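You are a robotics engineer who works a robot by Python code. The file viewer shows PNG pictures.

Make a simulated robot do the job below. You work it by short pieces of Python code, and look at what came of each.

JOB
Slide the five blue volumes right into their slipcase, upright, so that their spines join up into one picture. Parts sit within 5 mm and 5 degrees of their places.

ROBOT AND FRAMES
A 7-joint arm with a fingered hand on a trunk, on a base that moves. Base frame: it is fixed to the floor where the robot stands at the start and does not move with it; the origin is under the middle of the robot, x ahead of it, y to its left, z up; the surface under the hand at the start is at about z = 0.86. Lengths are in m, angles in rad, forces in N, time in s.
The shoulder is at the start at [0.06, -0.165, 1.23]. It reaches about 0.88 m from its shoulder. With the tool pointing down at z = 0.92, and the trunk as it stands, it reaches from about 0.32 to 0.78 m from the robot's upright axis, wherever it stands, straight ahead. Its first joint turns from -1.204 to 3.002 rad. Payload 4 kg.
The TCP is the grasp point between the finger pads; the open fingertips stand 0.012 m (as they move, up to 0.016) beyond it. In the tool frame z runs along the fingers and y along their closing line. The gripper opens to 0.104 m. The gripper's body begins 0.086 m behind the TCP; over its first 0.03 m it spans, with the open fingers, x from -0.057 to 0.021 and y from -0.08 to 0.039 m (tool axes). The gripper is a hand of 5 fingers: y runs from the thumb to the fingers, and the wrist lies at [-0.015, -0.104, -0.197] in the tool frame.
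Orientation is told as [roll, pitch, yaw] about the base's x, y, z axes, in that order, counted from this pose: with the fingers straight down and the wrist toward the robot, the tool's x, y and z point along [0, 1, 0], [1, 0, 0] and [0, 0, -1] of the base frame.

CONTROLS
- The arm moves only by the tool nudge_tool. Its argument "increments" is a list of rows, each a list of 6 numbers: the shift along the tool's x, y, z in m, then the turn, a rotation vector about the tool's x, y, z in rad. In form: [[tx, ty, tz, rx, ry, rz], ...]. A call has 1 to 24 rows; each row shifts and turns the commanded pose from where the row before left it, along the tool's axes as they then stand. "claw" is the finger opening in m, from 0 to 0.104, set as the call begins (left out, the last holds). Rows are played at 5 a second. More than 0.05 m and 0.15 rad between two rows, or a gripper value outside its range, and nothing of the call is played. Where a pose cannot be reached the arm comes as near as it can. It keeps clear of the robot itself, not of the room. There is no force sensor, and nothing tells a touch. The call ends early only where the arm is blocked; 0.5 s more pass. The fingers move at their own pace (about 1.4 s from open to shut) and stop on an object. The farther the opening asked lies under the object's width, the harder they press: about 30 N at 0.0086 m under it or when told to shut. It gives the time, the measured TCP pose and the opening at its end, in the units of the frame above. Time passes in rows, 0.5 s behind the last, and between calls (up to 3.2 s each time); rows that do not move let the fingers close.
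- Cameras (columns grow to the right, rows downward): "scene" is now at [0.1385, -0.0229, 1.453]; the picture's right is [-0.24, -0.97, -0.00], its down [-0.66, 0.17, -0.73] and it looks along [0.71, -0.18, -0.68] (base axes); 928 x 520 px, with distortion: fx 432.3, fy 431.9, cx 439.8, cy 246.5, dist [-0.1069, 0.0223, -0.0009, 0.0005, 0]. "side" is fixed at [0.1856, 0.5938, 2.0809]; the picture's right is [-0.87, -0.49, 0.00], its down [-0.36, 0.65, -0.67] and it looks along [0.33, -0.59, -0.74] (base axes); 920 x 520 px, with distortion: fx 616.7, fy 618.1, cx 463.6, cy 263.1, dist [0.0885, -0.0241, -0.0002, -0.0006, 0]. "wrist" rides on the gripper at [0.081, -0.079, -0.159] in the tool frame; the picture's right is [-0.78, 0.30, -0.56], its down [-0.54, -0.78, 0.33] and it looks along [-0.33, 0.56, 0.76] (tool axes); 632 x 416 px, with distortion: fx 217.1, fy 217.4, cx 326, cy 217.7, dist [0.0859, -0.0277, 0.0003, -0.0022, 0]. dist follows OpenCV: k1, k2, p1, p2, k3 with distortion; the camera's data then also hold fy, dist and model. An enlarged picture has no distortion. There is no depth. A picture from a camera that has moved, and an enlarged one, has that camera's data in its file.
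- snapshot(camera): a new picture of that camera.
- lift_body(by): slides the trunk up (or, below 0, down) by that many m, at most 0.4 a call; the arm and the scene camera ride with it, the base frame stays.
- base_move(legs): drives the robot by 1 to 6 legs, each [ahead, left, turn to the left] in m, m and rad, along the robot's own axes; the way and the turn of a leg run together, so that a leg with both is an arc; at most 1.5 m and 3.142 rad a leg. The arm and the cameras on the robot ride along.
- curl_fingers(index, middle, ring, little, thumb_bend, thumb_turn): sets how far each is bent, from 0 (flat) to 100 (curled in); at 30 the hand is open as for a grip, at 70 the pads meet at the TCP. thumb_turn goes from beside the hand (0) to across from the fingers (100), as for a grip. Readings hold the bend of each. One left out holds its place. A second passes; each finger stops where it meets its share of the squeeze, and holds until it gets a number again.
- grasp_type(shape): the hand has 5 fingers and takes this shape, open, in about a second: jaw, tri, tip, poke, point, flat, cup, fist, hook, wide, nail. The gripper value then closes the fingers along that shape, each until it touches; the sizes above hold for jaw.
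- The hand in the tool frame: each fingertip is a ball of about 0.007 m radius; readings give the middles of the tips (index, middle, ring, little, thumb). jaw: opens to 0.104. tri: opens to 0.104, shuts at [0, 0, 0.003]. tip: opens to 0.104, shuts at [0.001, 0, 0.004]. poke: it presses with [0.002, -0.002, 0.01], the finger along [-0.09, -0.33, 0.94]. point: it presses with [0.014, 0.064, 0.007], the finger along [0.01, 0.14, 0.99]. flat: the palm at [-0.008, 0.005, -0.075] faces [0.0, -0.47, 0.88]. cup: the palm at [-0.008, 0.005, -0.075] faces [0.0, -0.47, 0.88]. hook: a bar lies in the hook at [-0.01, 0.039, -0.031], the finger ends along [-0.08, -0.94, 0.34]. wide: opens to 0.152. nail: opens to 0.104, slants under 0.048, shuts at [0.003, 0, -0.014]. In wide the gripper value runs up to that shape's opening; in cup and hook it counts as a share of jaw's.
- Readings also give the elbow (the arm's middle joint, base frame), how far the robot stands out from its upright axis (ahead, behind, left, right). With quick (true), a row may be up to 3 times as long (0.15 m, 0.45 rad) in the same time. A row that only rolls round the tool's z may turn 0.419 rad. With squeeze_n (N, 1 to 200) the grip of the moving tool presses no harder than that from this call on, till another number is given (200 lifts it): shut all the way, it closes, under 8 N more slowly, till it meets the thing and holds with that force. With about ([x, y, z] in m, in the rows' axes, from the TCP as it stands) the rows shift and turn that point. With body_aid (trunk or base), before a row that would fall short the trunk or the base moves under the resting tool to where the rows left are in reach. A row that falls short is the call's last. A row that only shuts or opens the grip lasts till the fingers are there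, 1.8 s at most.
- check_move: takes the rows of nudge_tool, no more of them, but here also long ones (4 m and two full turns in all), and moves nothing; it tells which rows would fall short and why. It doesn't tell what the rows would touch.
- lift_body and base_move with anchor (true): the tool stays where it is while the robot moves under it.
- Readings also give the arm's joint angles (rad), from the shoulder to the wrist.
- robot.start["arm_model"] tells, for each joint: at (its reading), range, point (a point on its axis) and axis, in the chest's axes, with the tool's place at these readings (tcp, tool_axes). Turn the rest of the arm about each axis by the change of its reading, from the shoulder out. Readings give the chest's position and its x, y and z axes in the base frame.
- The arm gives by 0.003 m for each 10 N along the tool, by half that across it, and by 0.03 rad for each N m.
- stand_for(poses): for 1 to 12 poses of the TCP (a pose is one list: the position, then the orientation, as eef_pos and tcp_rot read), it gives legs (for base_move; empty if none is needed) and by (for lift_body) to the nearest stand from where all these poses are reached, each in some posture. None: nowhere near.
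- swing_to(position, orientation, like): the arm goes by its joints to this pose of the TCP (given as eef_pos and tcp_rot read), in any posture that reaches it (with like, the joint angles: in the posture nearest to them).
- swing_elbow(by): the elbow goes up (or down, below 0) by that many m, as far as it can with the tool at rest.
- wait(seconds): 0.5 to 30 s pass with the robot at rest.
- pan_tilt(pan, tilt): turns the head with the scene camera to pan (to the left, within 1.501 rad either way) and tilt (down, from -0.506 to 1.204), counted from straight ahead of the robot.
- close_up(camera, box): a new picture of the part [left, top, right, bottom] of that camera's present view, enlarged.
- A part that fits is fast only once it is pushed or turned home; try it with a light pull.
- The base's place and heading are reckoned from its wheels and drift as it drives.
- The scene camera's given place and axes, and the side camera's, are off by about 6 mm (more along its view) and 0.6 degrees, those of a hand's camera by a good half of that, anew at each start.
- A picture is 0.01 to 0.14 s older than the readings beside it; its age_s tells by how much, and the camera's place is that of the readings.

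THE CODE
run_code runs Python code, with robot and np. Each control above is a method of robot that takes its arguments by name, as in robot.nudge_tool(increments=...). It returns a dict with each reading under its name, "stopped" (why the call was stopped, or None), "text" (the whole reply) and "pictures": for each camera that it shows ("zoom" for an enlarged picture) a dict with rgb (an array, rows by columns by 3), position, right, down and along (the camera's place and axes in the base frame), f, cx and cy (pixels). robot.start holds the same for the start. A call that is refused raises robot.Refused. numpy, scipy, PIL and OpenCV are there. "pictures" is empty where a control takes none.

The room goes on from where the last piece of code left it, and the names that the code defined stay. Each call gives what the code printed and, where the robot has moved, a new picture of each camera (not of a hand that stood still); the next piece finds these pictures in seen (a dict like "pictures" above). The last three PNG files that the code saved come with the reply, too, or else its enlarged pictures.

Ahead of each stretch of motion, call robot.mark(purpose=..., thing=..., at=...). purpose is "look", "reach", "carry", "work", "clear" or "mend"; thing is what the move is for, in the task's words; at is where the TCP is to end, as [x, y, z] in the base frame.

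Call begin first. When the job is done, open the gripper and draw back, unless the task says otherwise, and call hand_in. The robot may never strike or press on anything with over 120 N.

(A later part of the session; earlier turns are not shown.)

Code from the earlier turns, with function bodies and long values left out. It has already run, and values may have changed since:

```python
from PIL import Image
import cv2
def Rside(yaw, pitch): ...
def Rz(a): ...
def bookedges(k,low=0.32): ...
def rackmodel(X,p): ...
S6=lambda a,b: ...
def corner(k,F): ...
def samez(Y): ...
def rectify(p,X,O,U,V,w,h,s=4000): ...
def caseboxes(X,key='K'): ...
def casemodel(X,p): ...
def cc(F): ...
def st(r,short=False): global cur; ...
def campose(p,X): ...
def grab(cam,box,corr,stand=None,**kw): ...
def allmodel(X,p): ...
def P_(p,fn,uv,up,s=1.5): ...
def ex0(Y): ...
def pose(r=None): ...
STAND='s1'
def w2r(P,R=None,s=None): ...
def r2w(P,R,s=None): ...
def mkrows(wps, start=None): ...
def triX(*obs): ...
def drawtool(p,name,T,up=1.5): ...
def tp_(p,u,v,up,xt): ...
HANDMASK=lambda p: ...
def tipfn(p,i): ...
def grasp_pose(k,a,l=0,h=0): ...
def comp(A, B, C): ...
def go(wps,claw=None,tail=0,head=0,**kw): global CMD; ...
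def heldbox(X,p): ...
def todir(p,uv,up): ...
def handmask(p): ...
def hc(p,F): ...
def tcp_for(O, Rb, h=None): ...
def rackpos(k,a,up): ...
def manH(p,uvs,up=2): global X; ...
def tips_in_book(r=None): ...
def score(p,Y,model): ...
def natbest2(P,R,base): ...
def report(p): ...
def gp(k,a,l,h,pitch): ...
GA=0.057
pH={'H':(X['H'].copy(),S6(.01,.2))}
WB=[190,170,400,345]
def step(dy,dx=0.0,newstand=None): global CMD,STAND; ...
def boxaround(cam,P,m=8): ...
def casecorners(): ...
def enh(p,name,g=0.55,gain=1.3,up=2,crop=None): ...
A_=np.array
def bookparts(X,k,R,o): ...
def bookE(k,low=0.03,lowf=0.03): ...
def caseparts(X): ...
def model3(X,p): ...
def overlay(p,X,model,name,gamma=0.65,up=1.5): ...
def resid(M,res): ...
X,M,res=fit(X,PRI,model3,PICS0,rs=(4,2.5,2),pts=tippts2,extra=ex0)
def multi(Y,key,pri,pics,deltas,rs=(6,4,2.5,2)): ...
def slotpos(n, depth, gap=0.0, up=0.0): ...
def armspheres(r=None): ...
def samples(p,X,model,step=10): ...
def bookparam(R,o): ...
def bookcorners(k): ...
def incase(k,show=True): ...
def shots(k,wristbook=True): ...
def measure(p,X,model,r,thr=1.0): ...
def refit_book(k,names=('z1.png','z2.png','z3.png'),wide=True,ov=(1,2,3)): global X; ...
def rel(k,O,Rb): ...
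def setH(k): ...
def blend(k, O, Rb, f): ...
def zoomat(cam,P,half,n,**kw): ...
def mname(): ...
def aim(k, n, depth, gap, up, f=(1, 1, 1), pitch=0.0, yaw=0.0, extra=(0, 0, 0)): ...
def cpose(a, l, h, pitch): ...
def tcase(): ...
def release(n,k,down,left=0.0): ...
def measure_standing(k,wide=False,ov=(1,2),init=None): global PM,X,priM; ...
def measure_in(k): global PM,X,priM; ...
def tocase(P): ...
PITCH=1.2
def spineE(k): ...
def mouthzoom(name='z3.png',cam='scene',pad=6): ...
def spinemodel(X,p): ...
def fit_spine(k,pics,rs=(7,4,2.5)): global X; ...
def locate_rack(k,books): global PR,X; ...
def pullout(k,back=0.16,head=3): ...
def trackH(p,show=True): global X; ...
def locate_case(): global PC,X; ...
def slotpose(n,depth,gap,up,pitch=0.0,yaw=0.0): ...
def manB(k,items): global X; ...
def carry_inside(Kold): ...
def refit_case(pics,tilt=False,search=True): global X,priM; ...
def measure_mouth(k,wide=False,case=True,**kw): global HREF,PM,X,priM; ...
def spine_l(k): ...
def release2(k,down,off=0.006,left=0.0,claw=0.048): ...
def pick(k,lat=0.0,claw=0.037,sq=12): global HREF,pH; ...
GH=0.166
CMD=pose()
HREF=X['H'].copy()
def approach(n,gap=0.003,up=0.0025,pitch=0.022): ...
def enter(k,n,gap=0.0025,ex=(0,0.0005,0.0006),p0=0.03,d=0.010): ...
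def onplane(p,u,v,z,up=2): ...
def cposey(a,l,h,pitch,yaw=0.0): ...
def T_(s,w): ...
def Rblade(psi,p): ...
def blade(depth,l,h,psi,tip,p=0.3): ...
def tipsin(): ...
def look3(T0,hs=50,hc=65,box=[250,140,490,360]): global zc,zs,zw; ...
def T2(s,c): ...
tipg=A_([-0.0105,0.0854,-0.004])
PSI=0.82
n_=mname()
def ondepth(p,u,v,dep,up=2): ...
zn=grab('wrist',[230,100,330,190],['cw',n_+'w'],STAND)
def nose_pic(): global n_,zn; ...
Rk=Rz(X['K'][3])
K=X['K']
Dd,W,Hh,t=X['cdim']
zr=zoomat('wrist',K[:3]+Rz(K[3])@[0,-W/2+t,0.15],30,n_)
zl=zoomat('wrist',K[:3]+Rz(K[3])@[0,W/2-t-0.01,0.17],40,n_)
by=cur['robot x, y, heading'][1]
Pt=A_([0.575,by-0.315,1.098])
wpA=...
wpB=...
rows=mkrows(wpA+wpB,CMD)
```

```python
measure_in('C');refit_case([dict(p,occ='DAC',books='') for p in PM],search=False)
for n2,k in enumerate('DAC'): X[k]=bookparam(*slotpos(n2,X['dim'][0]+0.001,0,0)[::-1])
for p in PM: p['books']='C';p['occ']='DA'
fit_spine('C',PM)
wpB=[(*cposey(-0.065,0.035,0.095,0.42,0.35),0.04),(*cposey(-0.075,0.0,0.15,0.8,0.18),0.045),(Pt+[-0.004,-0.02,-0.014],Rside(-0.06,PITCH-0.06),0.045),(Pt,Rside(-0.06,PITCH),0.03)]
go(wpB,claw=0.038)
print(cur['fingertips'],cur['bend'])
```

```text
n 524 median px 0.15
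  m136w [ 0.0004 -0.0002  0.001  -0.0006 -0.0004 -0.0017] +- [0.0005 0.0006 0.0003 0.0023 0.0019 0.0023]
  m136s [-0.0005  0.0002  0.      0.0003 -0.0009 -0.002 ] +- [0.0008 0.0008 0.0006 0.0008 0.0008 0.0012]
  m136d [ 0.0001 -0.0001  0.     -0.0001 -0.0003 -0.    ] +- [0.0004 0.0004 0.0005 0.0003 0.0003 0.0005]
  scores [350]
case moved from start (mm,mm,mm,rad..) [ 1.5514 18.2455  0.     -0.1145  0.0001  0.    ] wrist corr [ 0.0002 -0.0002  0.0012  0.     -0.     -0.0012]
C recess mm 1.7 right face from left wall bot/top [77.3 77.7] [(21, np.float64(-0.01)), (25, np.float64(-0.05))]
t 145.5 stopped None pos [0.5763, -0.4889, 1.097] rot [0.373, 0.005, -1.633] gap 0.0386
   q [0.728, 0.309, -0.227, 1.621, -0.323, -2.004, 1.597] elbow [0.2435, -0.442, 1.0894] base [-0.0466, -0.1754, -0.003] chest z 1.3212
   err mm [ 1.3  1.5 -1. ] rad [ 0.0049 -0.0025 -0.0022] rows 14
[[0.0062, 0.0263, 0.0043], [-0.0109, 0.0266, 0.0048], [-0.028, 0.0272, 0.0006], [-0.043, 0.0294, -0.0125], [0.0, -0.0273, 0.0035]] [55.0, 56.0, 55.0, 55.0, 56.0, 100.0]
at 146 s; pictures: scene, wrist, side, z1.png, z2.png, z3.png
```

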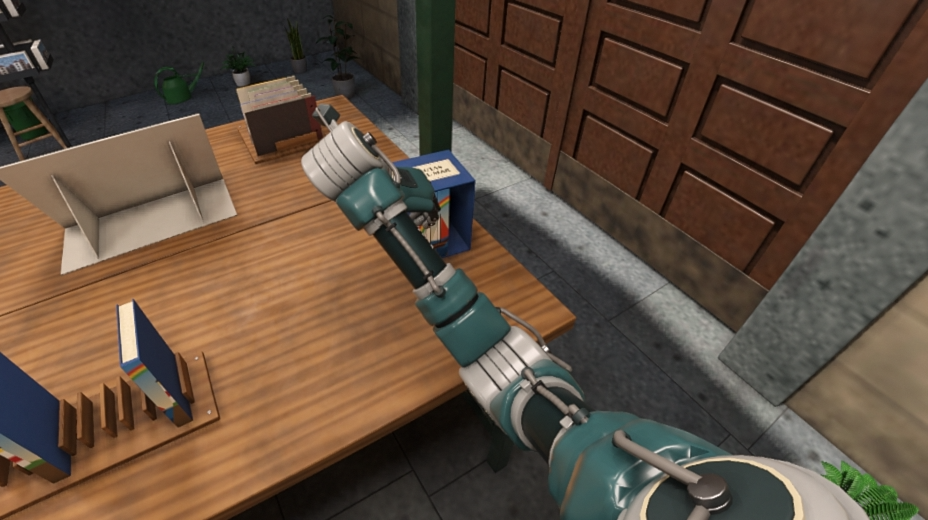

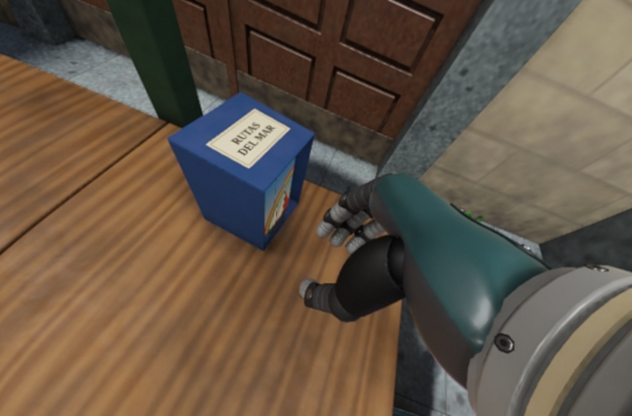

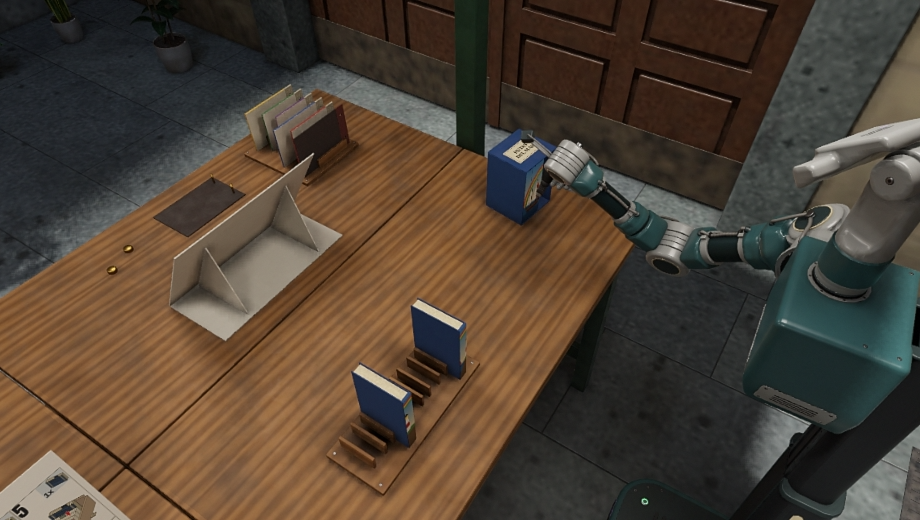

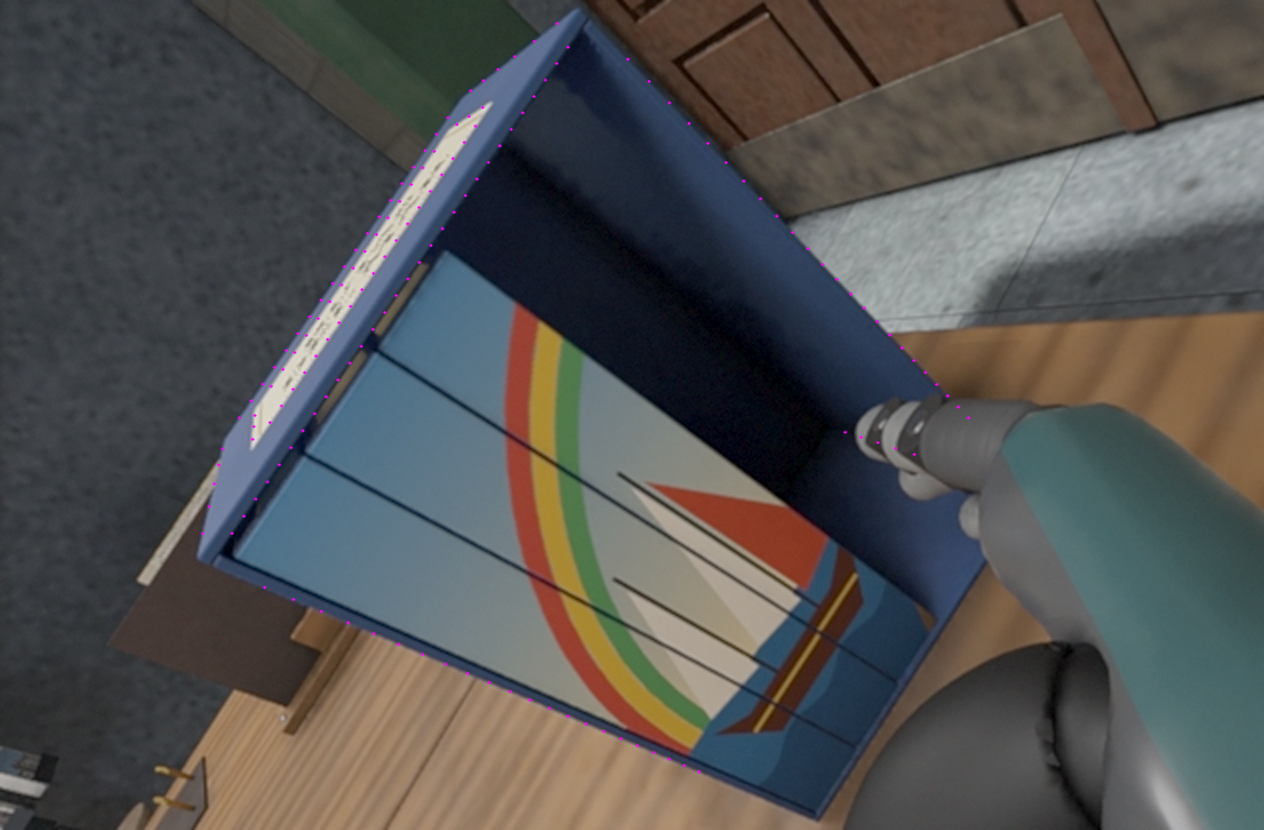

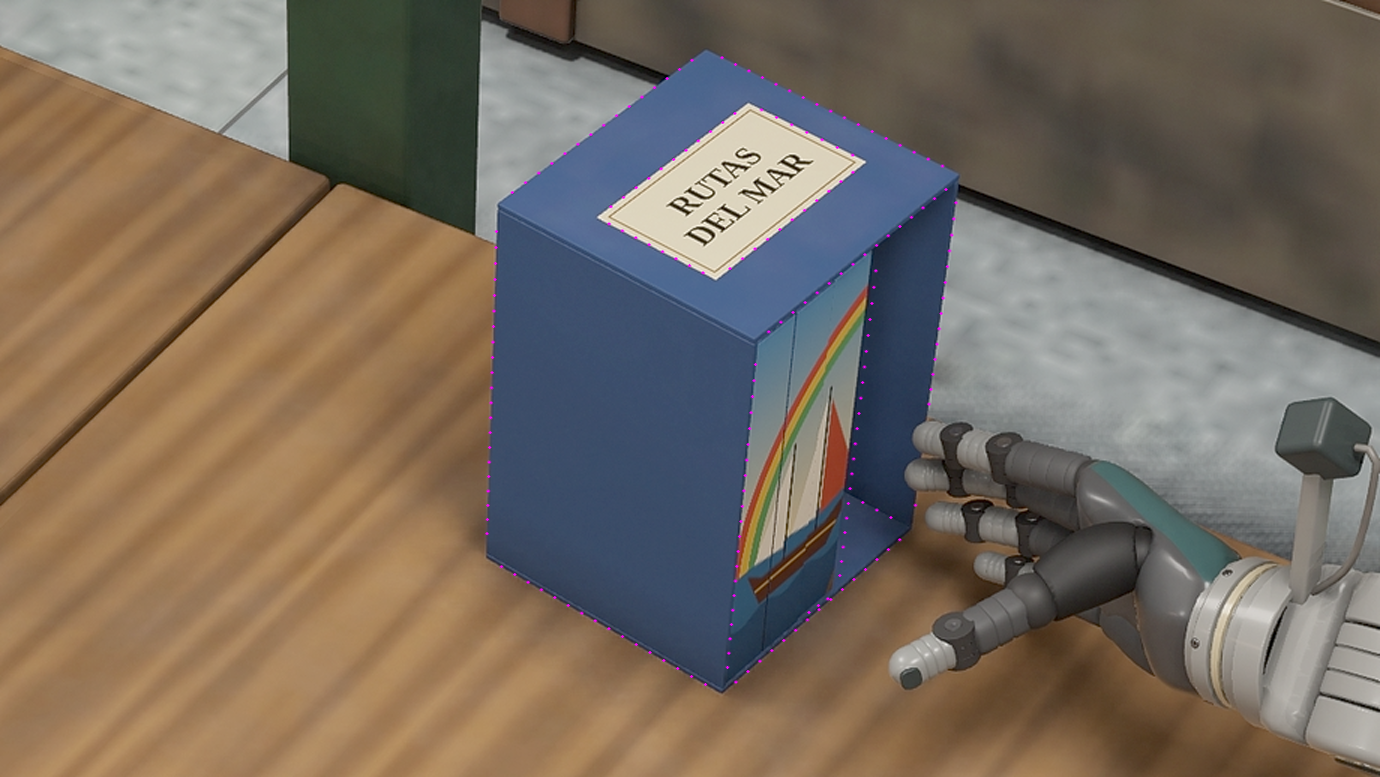

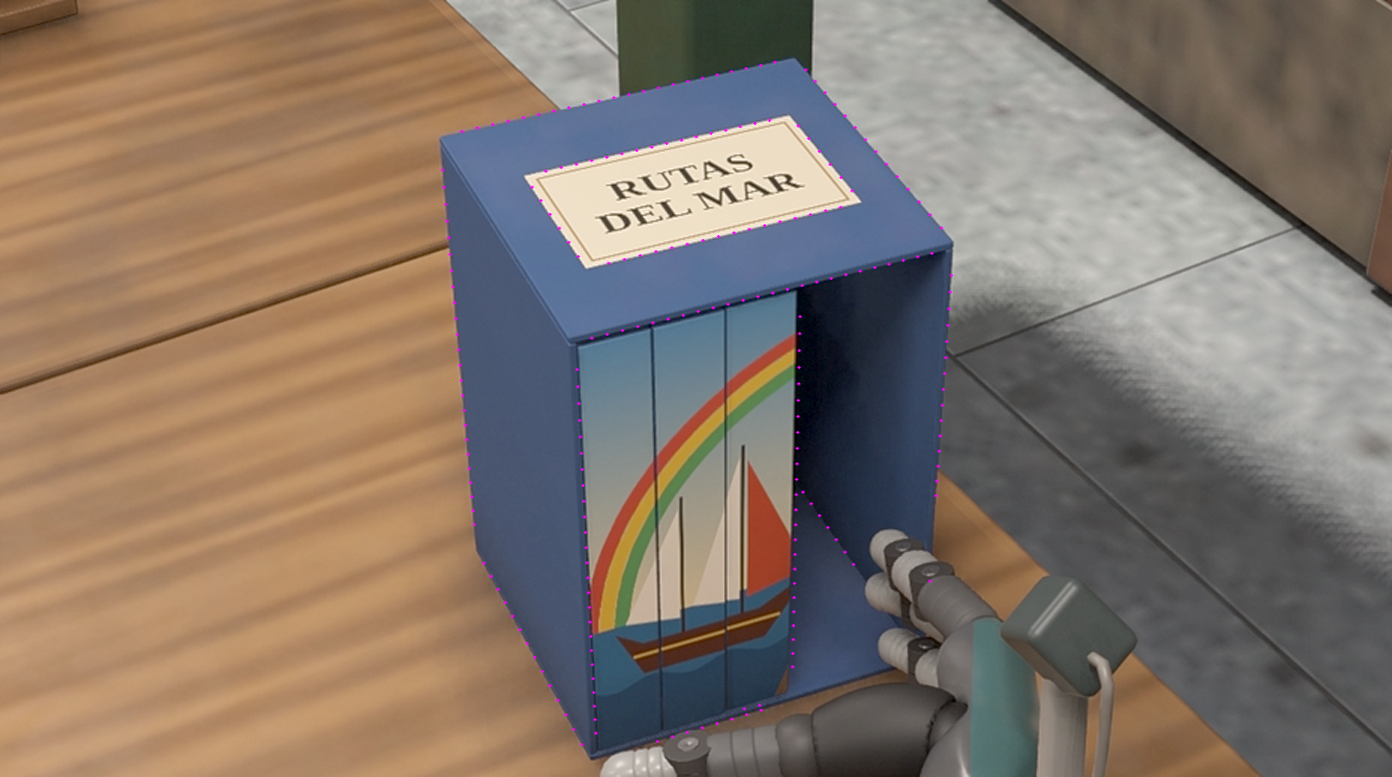

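```python
for n2,k in enumerate('DAC'): X[k]=bookparam(*slotpos(n2,X['dim'][0]+(0.0005,0.0013,0.0017)[n2],0,0)[::-1])
robot.mark(purpose='reach',thing='fourth blue volume',at=list(gp('E',GA,0,GH,PITCH)[0]))
step(0.445,0.0,newstand='s7');CMD=pose()
X['s7']=X['s5'].copy()
locate_rack('E','BE');print(X['s7'])
```

```text
t 148.7 stopped None pos [0.5802, -0.0517, 1.0979] rot [0.373, 0.003, -1.637] gap 0.0386
   q [0.73, 0.307, -0.229, 1.621, -0.323, -2.005, 1.597] elbow [0.2451, -0.0076, 1.0889] base [-0.0427, 0.2668, -0.01] chest z 1.3205
   meas-cmd [ 3.5  0.8 -0.1] [ 0.0028 -0.0024  0.0008]
  scores [12, 20, 65, 151, 46, 18, 22, 91, 151, 46, 25, 27, 86, 151, 41]
n 181 median px 0.16
  s7 [0.0043 0.0028 0.0037] +- [0.0009 0.0012 0.0019]
  m137w [-0.0001  0.0003  0.0004  0.0004 -0.0005  0.0002] +- [0.0007 0.0006 0.0006 0.0018 0.0018 0.0016]
  m137s [ 0.     -0.     -0.     -0.0003  0.      0.0003] +- [0.0006 0.0006 0.0007 0.0011 0.0011 0.0016]
[0.0043 0.0028 0.0037]
at 149 s; pictures: scene, wrist, side, z1.png, z2.png
```

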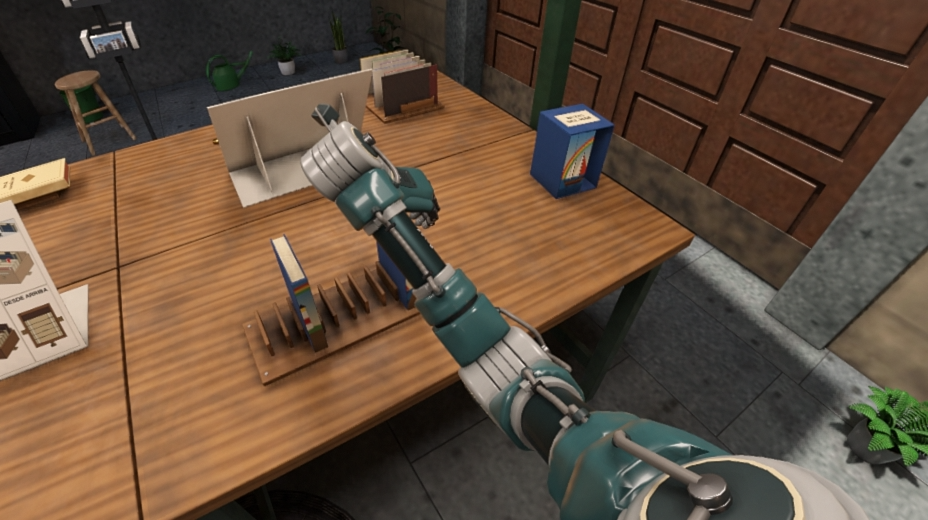

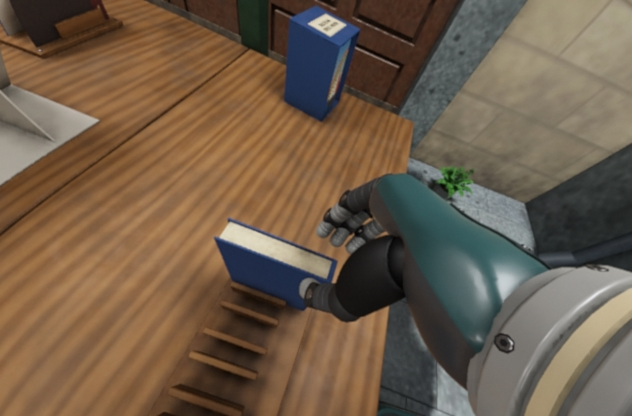

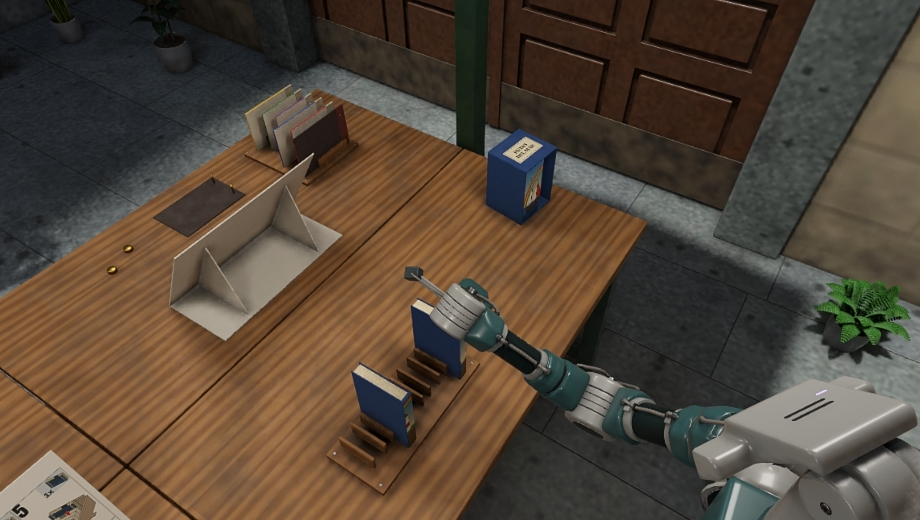

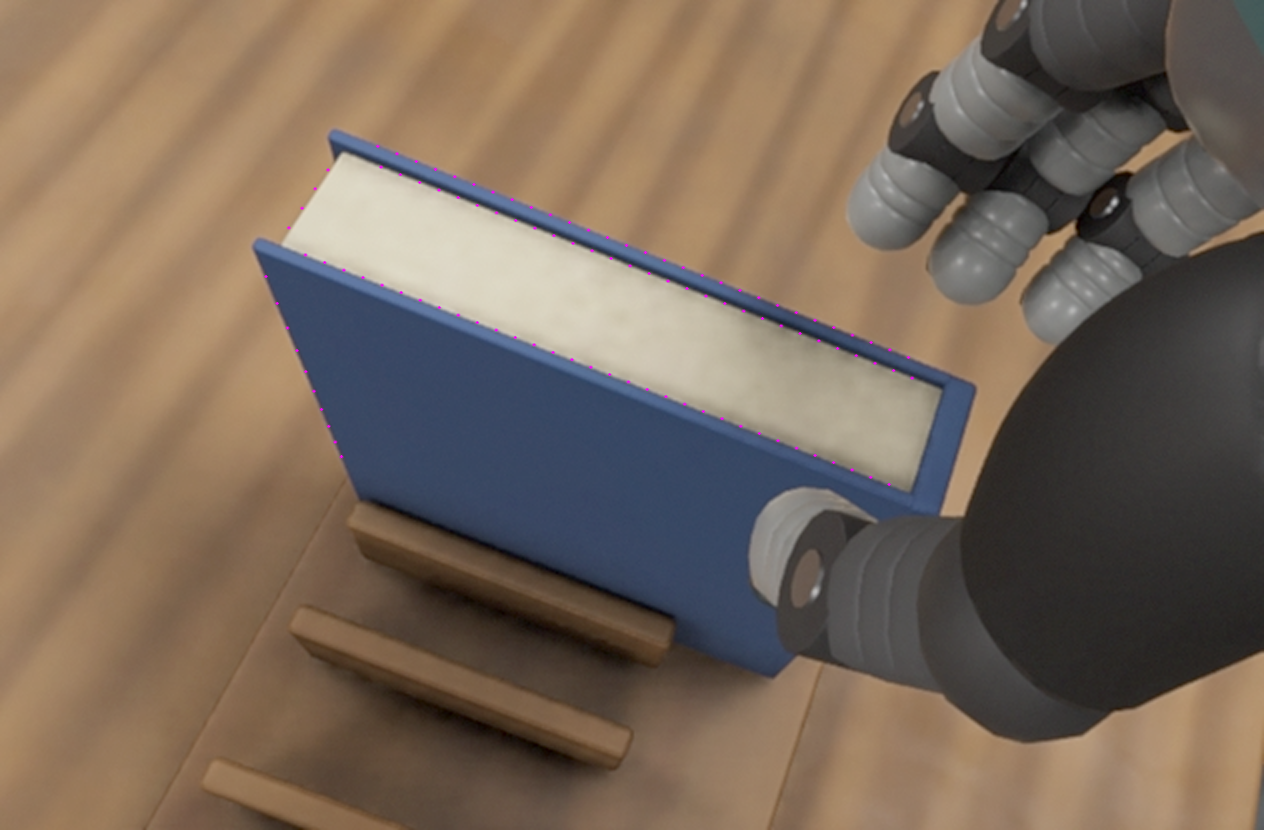

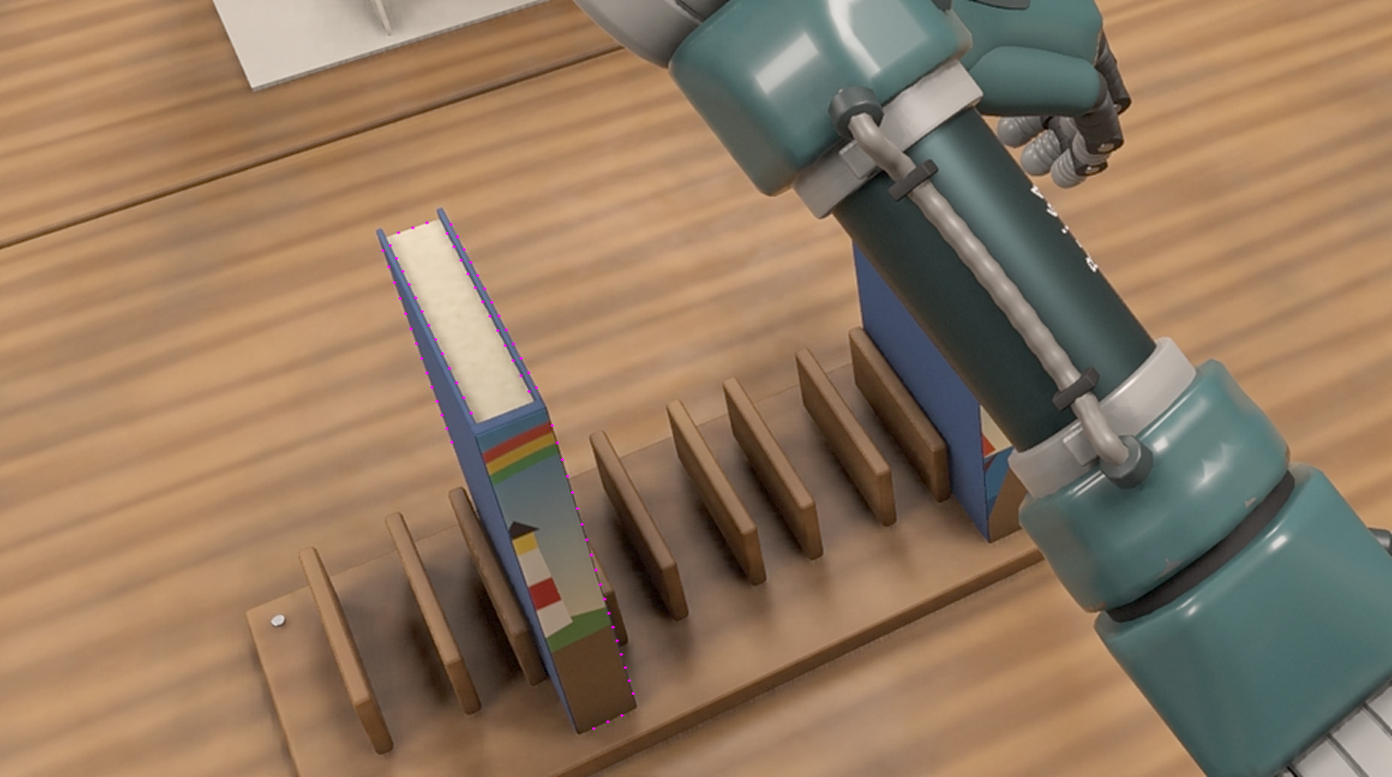

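```python
robot.mark(purpose='reach',thing='fourth blue volume',at=list(gp('E',GA,0,GH,PITCH)[0]))
GA=0.058
def pick(k,lat=0.0,claw=0.038,sq=12):
    global pH,HREF
    go([(*gp(k,GA-0.012,lat,GH+0.036,PITCH),0.025),(*gp(k,GA-0.002,lat,GH+0.014,PITCH),0.013),(*gp(k,GA,lat,GH,PITCH),0.008)],claw=claw)
    go([(*gp(k,GA,lat,GH,PITCH),0.008)],claw=0.0,tail=2,squeeze_n=sq)
    print(cur['fingertips'],cur['bend'])
    setH(k);HREF=X['H'].copy()
pick('E',lat=-0.001)
assert 0.015<cur['finger_gap']<0.026
robot.mark(purpose='carry',thing='fourth blue volume',at=list(CMD[0]+Rz(X['E'][3])@[-0.135,0,0.028]))
pullout('E',back=0.135,head=0)
```

```text
t 150.9 stopped None pos [0.6157, -0.0671, 1.0386] rot [0.372, 0.004, -1.637] gap 0.0386
   q [0.714, 0.281, -0.218, 1.41, -0.33, -1.798, 1.667] elbow [0.2457, 0.0025, 1.0831] base [-0.0427, 0.2671, -0.01] chest z 1.3205
   err mm [ 0.4 -1.7  0.3] rad [ 0.0039 -0.0015 -0.0038] rows 6
t 152.6 stopped None pos [0.614, -0.0653, 1.0383] rot [0.373, 0.007, -1.631] gap 0.0202
   q [0.712, 0.283, -0.218, 1.412, -0.328, -1.796, 1.663] elbow [0.2457, 0.0025, 1.0831] base [-0.0427, 0.2671, -0.01] chest z 1.3205
   err mm [-1.3  0.1  0. ] rad [ 0.0069 -0.0026  0.0022] rows 3
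[[0.0066, 0.0165, 0.0032], [-0.0107, 0.0161, 0.003], [-0.0282, 0.0157, -0.0003], [-0.0431, 0.0151, -0.0118], [-0.0004, -0.02, 0.0028]] [64.0, 63.0, 64.0, 66.0, 61.0, 100.0]
H [ 0.0567 -0.001   0.1661 -0.007   0.0022 -0.0022]
t 155.0 stopped None pos [0.4796, -0.0591, 1.0676] rot [0.369, -0.002, -1.633] gap 0.0191
   q [0.421, 0.183, -0.009, 1.998, -0.541, -2.016, 1.37] elbow [0.1723, 0.0339, 1.0241] base [-0.0427, 0.2671, -0.01] chest z 1.3205
   err mm [-1.  -1.6  1.3] rad [-0.0019  0.0019  0.0002] rows 9
[[0.0066, 0.0165, 0.0032], [-0.0106, 0.0157, 0.004], [-0.0271, 0.0161, -0.0001], [-0.043, 0.0145, -0.0117], [-0.0004, -0.02, 0.0028]] [63.0, 63.0, 64.0, 66.0, 62.0, 100.0]
  scores [94, 94, 94, 94, 94, 73, 94, 94, 94, 94, 94, 94, 37, 67, 49, 47, 28, 75, 42, 48, 50, 56, 75, 48, 94]
n 100 median px 0.1
  H [ 0.0577 -0.0016  0.1668  0.0178  0.018  -0.0469] +- [0.0004 0.0004 0.0008 0.0018 0.0037 0.0031]
bottom [[0.4225, -0.0569, 0.9018], [0.4252, -0.0311, 0.9022], [0.545, -0.0698, 0.8993], [0.5478, -0.0441, 0.8997]] rpy [ 0.0153  0.0201 -0.1053]
top fore [[ 0.5484 -0.073   1.0837]]
at 155 s; pictures: scene, wrist, side, z1.png
```

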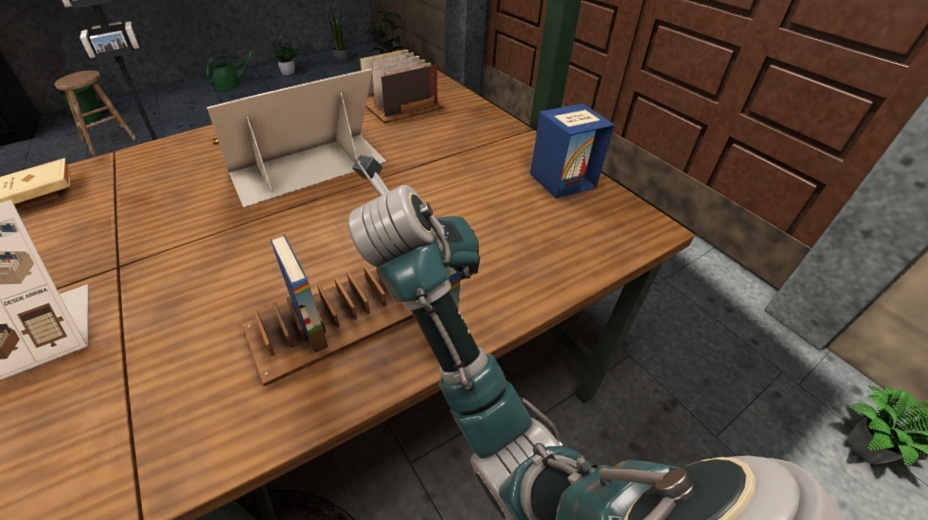

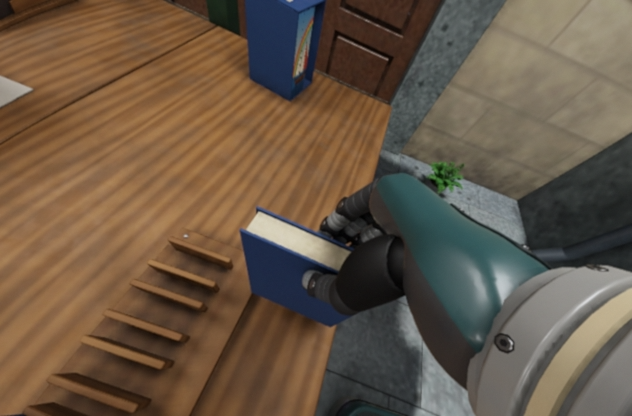

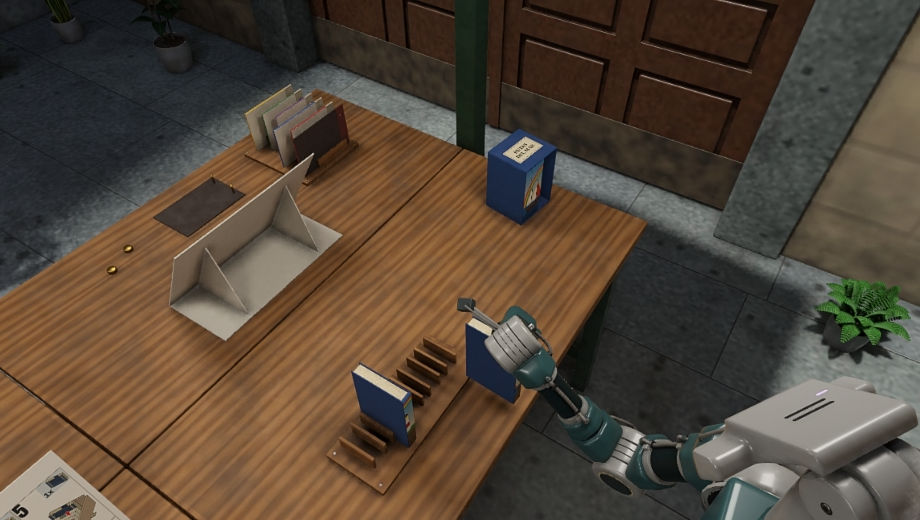

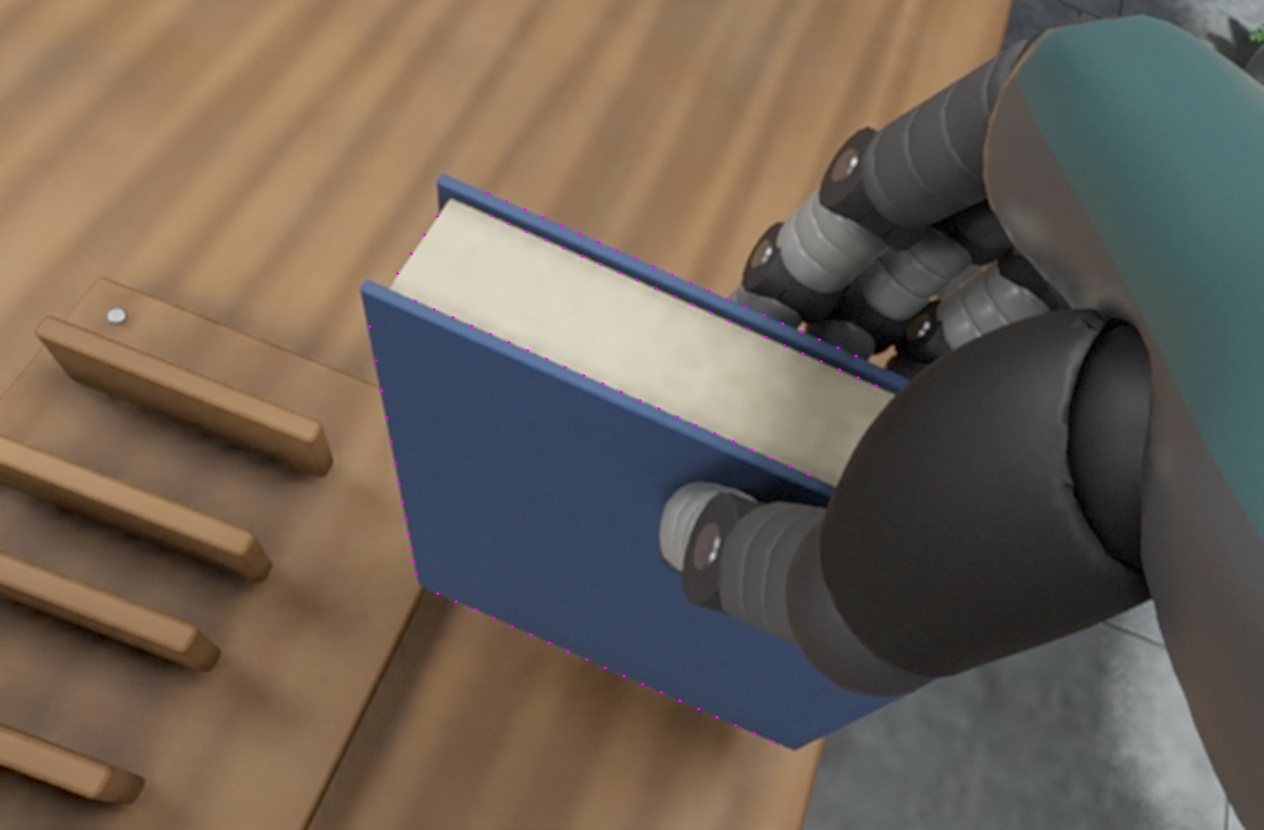

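```python
HREF=X['H'].copy()
robot.mark(purpose='carry',thing='fourth blue volume',at=list(CMD[0]+[0,-0.47,0]))
step(-0.478,0.002,newstand='s8');CMD=pose()
X['s8']=X['s6'].copy()
locate_case();print(X['s8'])
wq=handmask(grab('wrist',WB,['cw'],STAND,held=1));trackH(wq);report(wq);overlay(wq,X,model3,'z1.png',up=2)
print(cur['fingertips'])
```

```text
t 158.6 stopped None pos [0.47, -0.5303, 1.0673] rot [0.371, -0.002, -1.644] gap 0.0191
   q [0.421, 0.183, -0.012, 1.998, -0.543, -2.018, 1.372] elbow [0.1626, -0.4392, 1.021] base [-0.0492, -0.2097, -0.025] chest z 1.3198
   meas-cmd [ 0.9 11.8  1. ] [-0.002  -0.0001  0.0042]
  scores [112, 103, 174, 191, 114, 98, 191, 191, 115, 96, 191, 191, 111, 104, 191, 191, 59, 61, 191, 191]
n 224 median px 0.17
  s8 [ 0.0032 -0.003   0.0066] +- [0.0015 0.0017 0.0024]
  m138w [0.     0.     0.0001 0.0015 0.     0.0004] +- [0.0007 0.0006 0.0005 0.0013 0.0014 0.0017]
  m138s [-0.      0.      0.      0.0003  0.0003  0.0002] +- [0.0007 0.0007 0.0007 0.0008 0.0011 0.0019]
[ 0.0032 -0.003   0.0066]
  scores [96, 96, 96, 96, 96, 96, 96, 96, 84, 84, 84, 84, 39, 96, 96, 96, 40, 84, 96, 96, 29, 38, 96, 84, 96]
n 102 median px 0.13
  H [ 0.0564 -0.0008  0.1661  0.0184  0.0176 -0.0538] +- [0.0004 0.0004 0.0008 0.0018 0.0037 0.003 ]
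bottom [[0.4167, -0.5326, 0.9021], [0.4198, -0.5068, 0.9025], [0.5391, -0.5473, 0.8999], [0.5422, -0.5216, 0.9003]] rpy [ 0.0159  0.0177 -0.1203]
[[0.0066, 0.0165, 0.0032], [-0.0106, 0.0157, 0.004], [-0.0278, 0.0157, 0.0004], [-0.043, 0.0145, -0.0117], [-0.0004, -0.02, 0.0028]]
at 159 s; pictures: scene, wrist, side, z2.png, z3.png, z1.png
```

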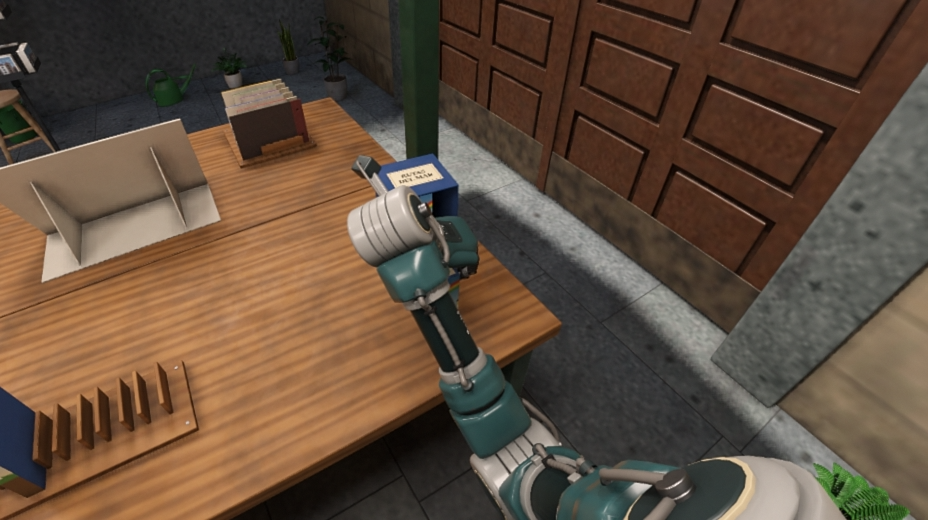

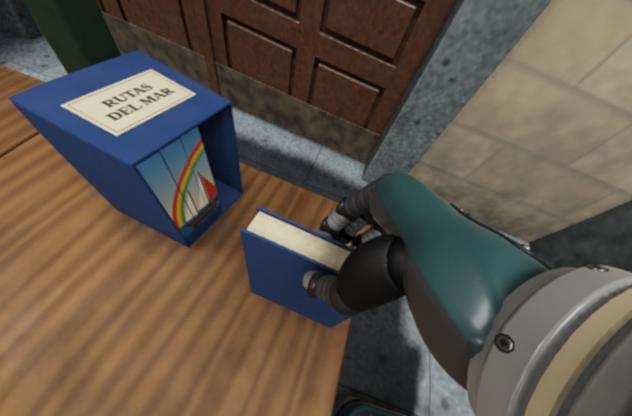

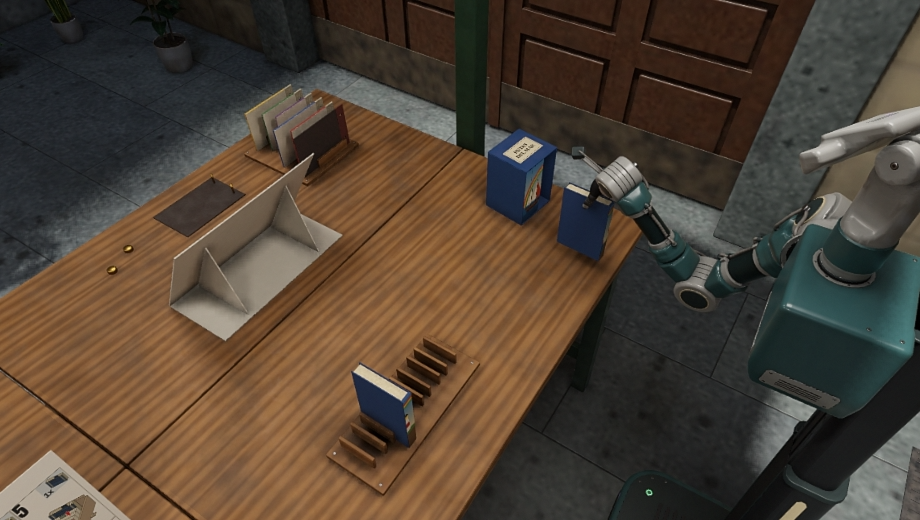

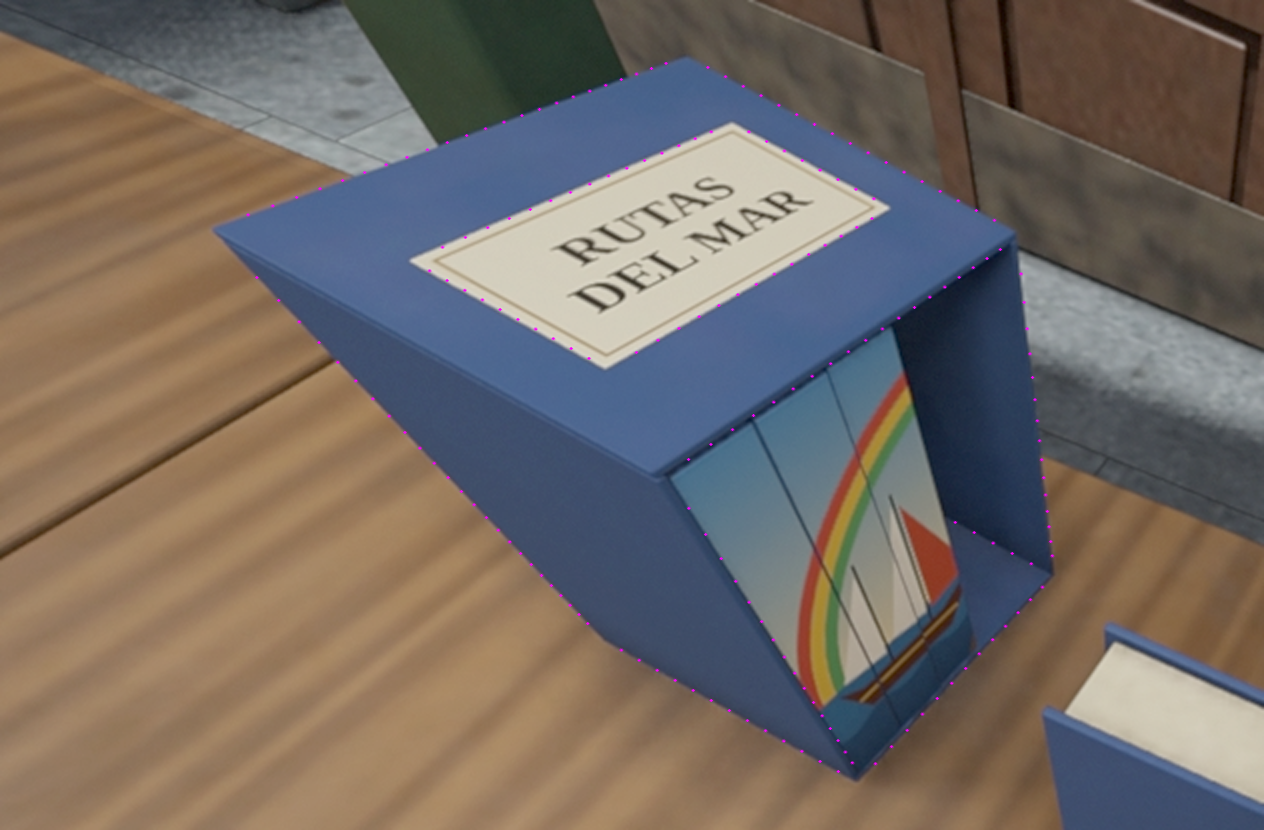

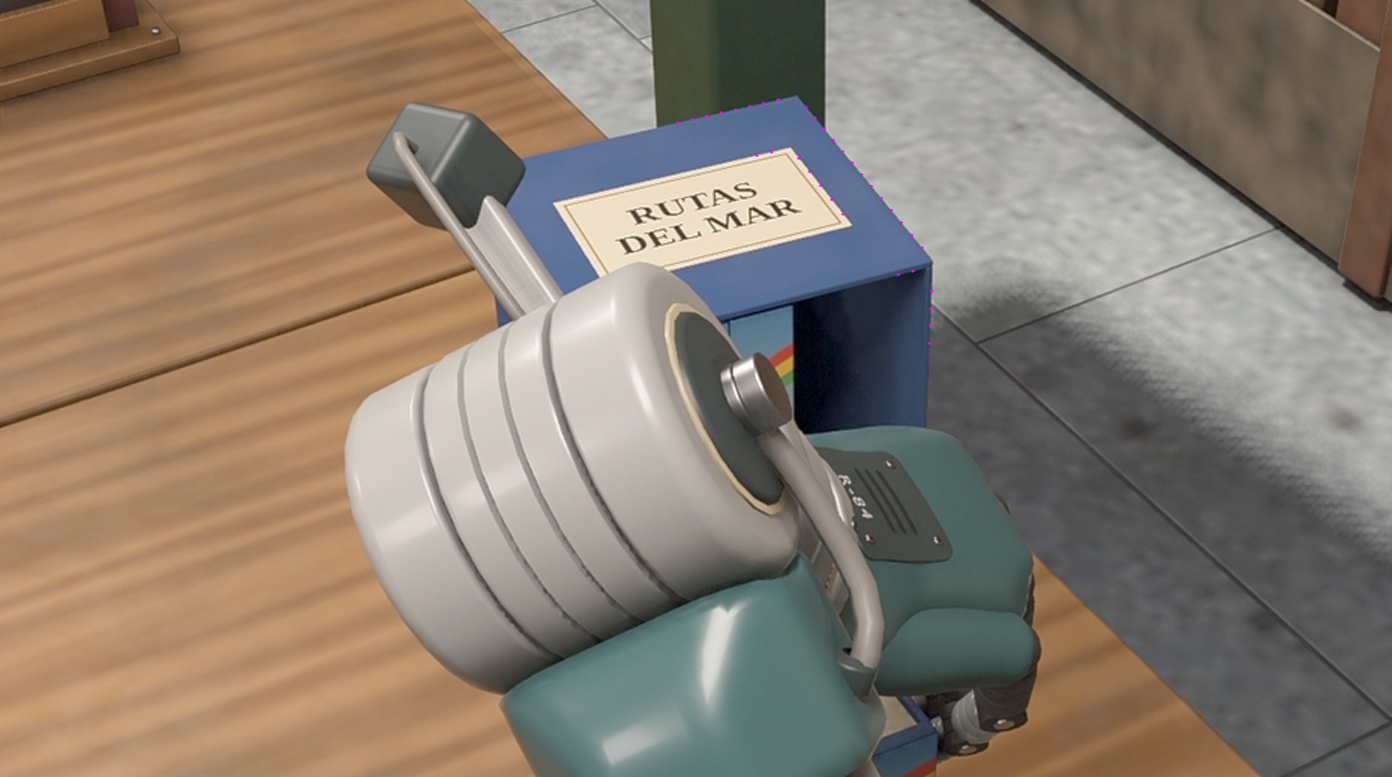

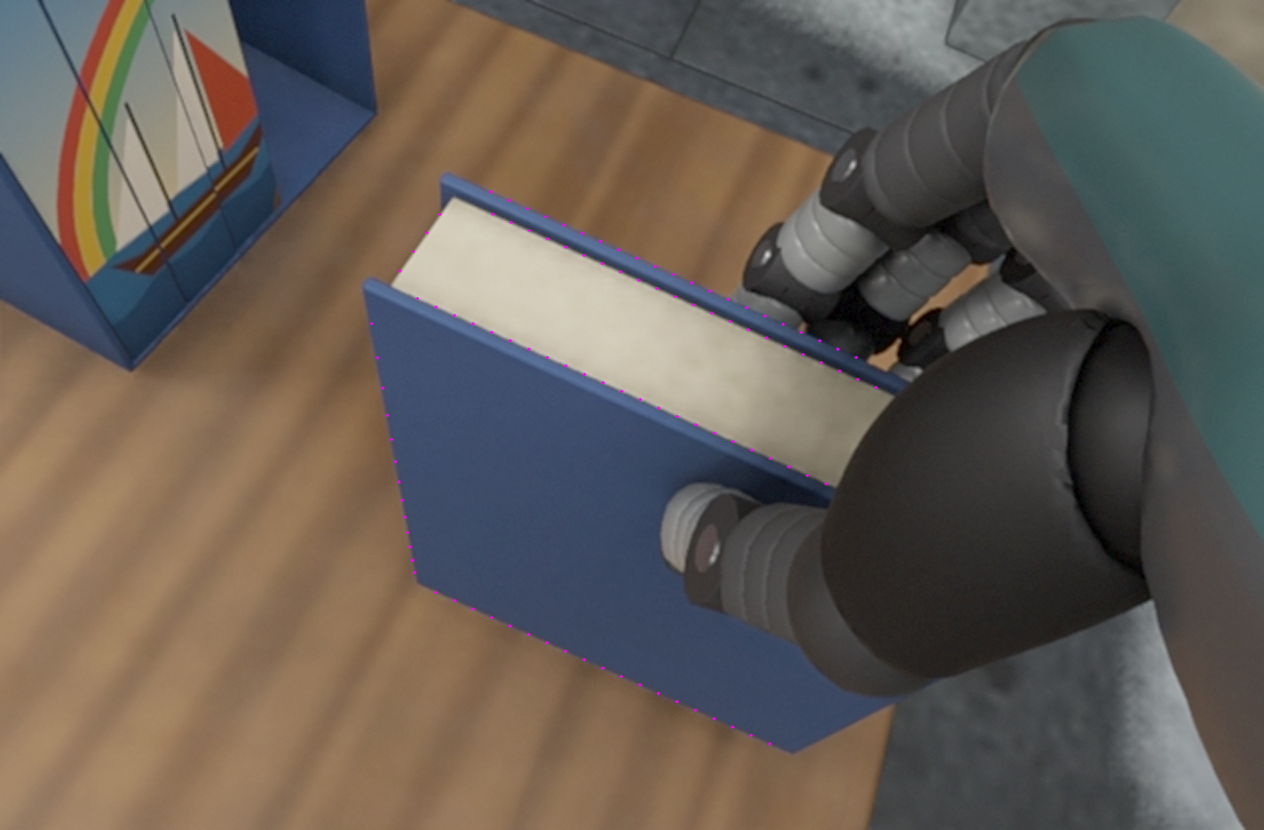

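```python
HREF=X['H'].copy()
robot.mark(purpose='carry',thing='fourth blue volume',at=list(tcp_for(*slotpose(3,0.046,0.002,0.001,0.0))[0]))
approach(3,gap=0.003,up=0.003,pitch=0.02)
M,res=measure_mouth('E',wide=True,ov=(1,2))
```

```text
t 161.5 stopped None pos [0.5672, -0.6502, 1.0318] rot [0.366, -0.02, -1.719] gap 0.0192
   q [0.628, 0.283, 0.098, 1.443, -0.468, -1.677, 1.452] elbow [0.2115, -0.474, 1.0672] base [-0.0491, -0.2099, -0.025] chest z 1.3203
   err mm [ 0.3 -1.2 -1.1] rad [-0.0019  0.0022  0.0004] rows 9
[[0.0066, 0.0165, 0.0032], [-0.0106, 0.0157, 0.004], [-0.0278, 0.0157, 0.0004], [-0.043, 0.0145, -0.0117], [-0.0004, -0.02, 0.0028]]
  scores [36, 35, 35, 93, 93, 88, 93, 93, 88, 43, 93, 93, 36, 37, 36]
  scores [319, 319, 319, 304, 320, 319, 319, 309, 320]
case moved from start (mm,mm,mm,rad..) [ 1.6089 18.2474 -0.0001 -0.116   0.0001  0.    ] wrist corr [-0.0004  0.0013 -0.001   0.0006  0.0007 -0.0006]
  scores [357, 326, 357, 357, 357, 357, 357]
n 740 median px 0.2
  m139w [-0.0004  0.0012 -0.001   0.0009  0.0007 -0.0007] +- [0.0002 0.0003 0.0002 0.0012 0.0012 0.0011]
  m139s [-0.0004  0.0001  0.      0.0001  0.0002 -0.    ] +- [0.0009 0.0009 0.001  0.001  0.0009 0.0019]
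  m139d [ 0.0001 -0.      0.     -0.     -0.0001  0.0001] +- [0.0001 0.0001 0.0001 0.     0.     0.    ]
  E [ 0.5164 -0.6372  0.8647 -0.1914 -0.0028  0.0166] +- [0.0003 0.0004 0.0004 0.0024 0.0015 0.0023]
E depth fore bot/top -8.4 -5.3 | spine out bot/top 131.6 128.6
   left face from left wall: fore bot/top 81.4 80.8 spine bot/top 82.1 81.6
   floor gap fore/spine 0.1 2.1 ; ceiling gap fore 2.5 ; yaw 0.0062 roll -0.0028 pitch 0.0166
H [ 0.0568 -0.0015  0.1681  0.0177  0.0123 -0.0496]
at 161 s; pictures: scene, wrist, side, z1.png, z2.png
```

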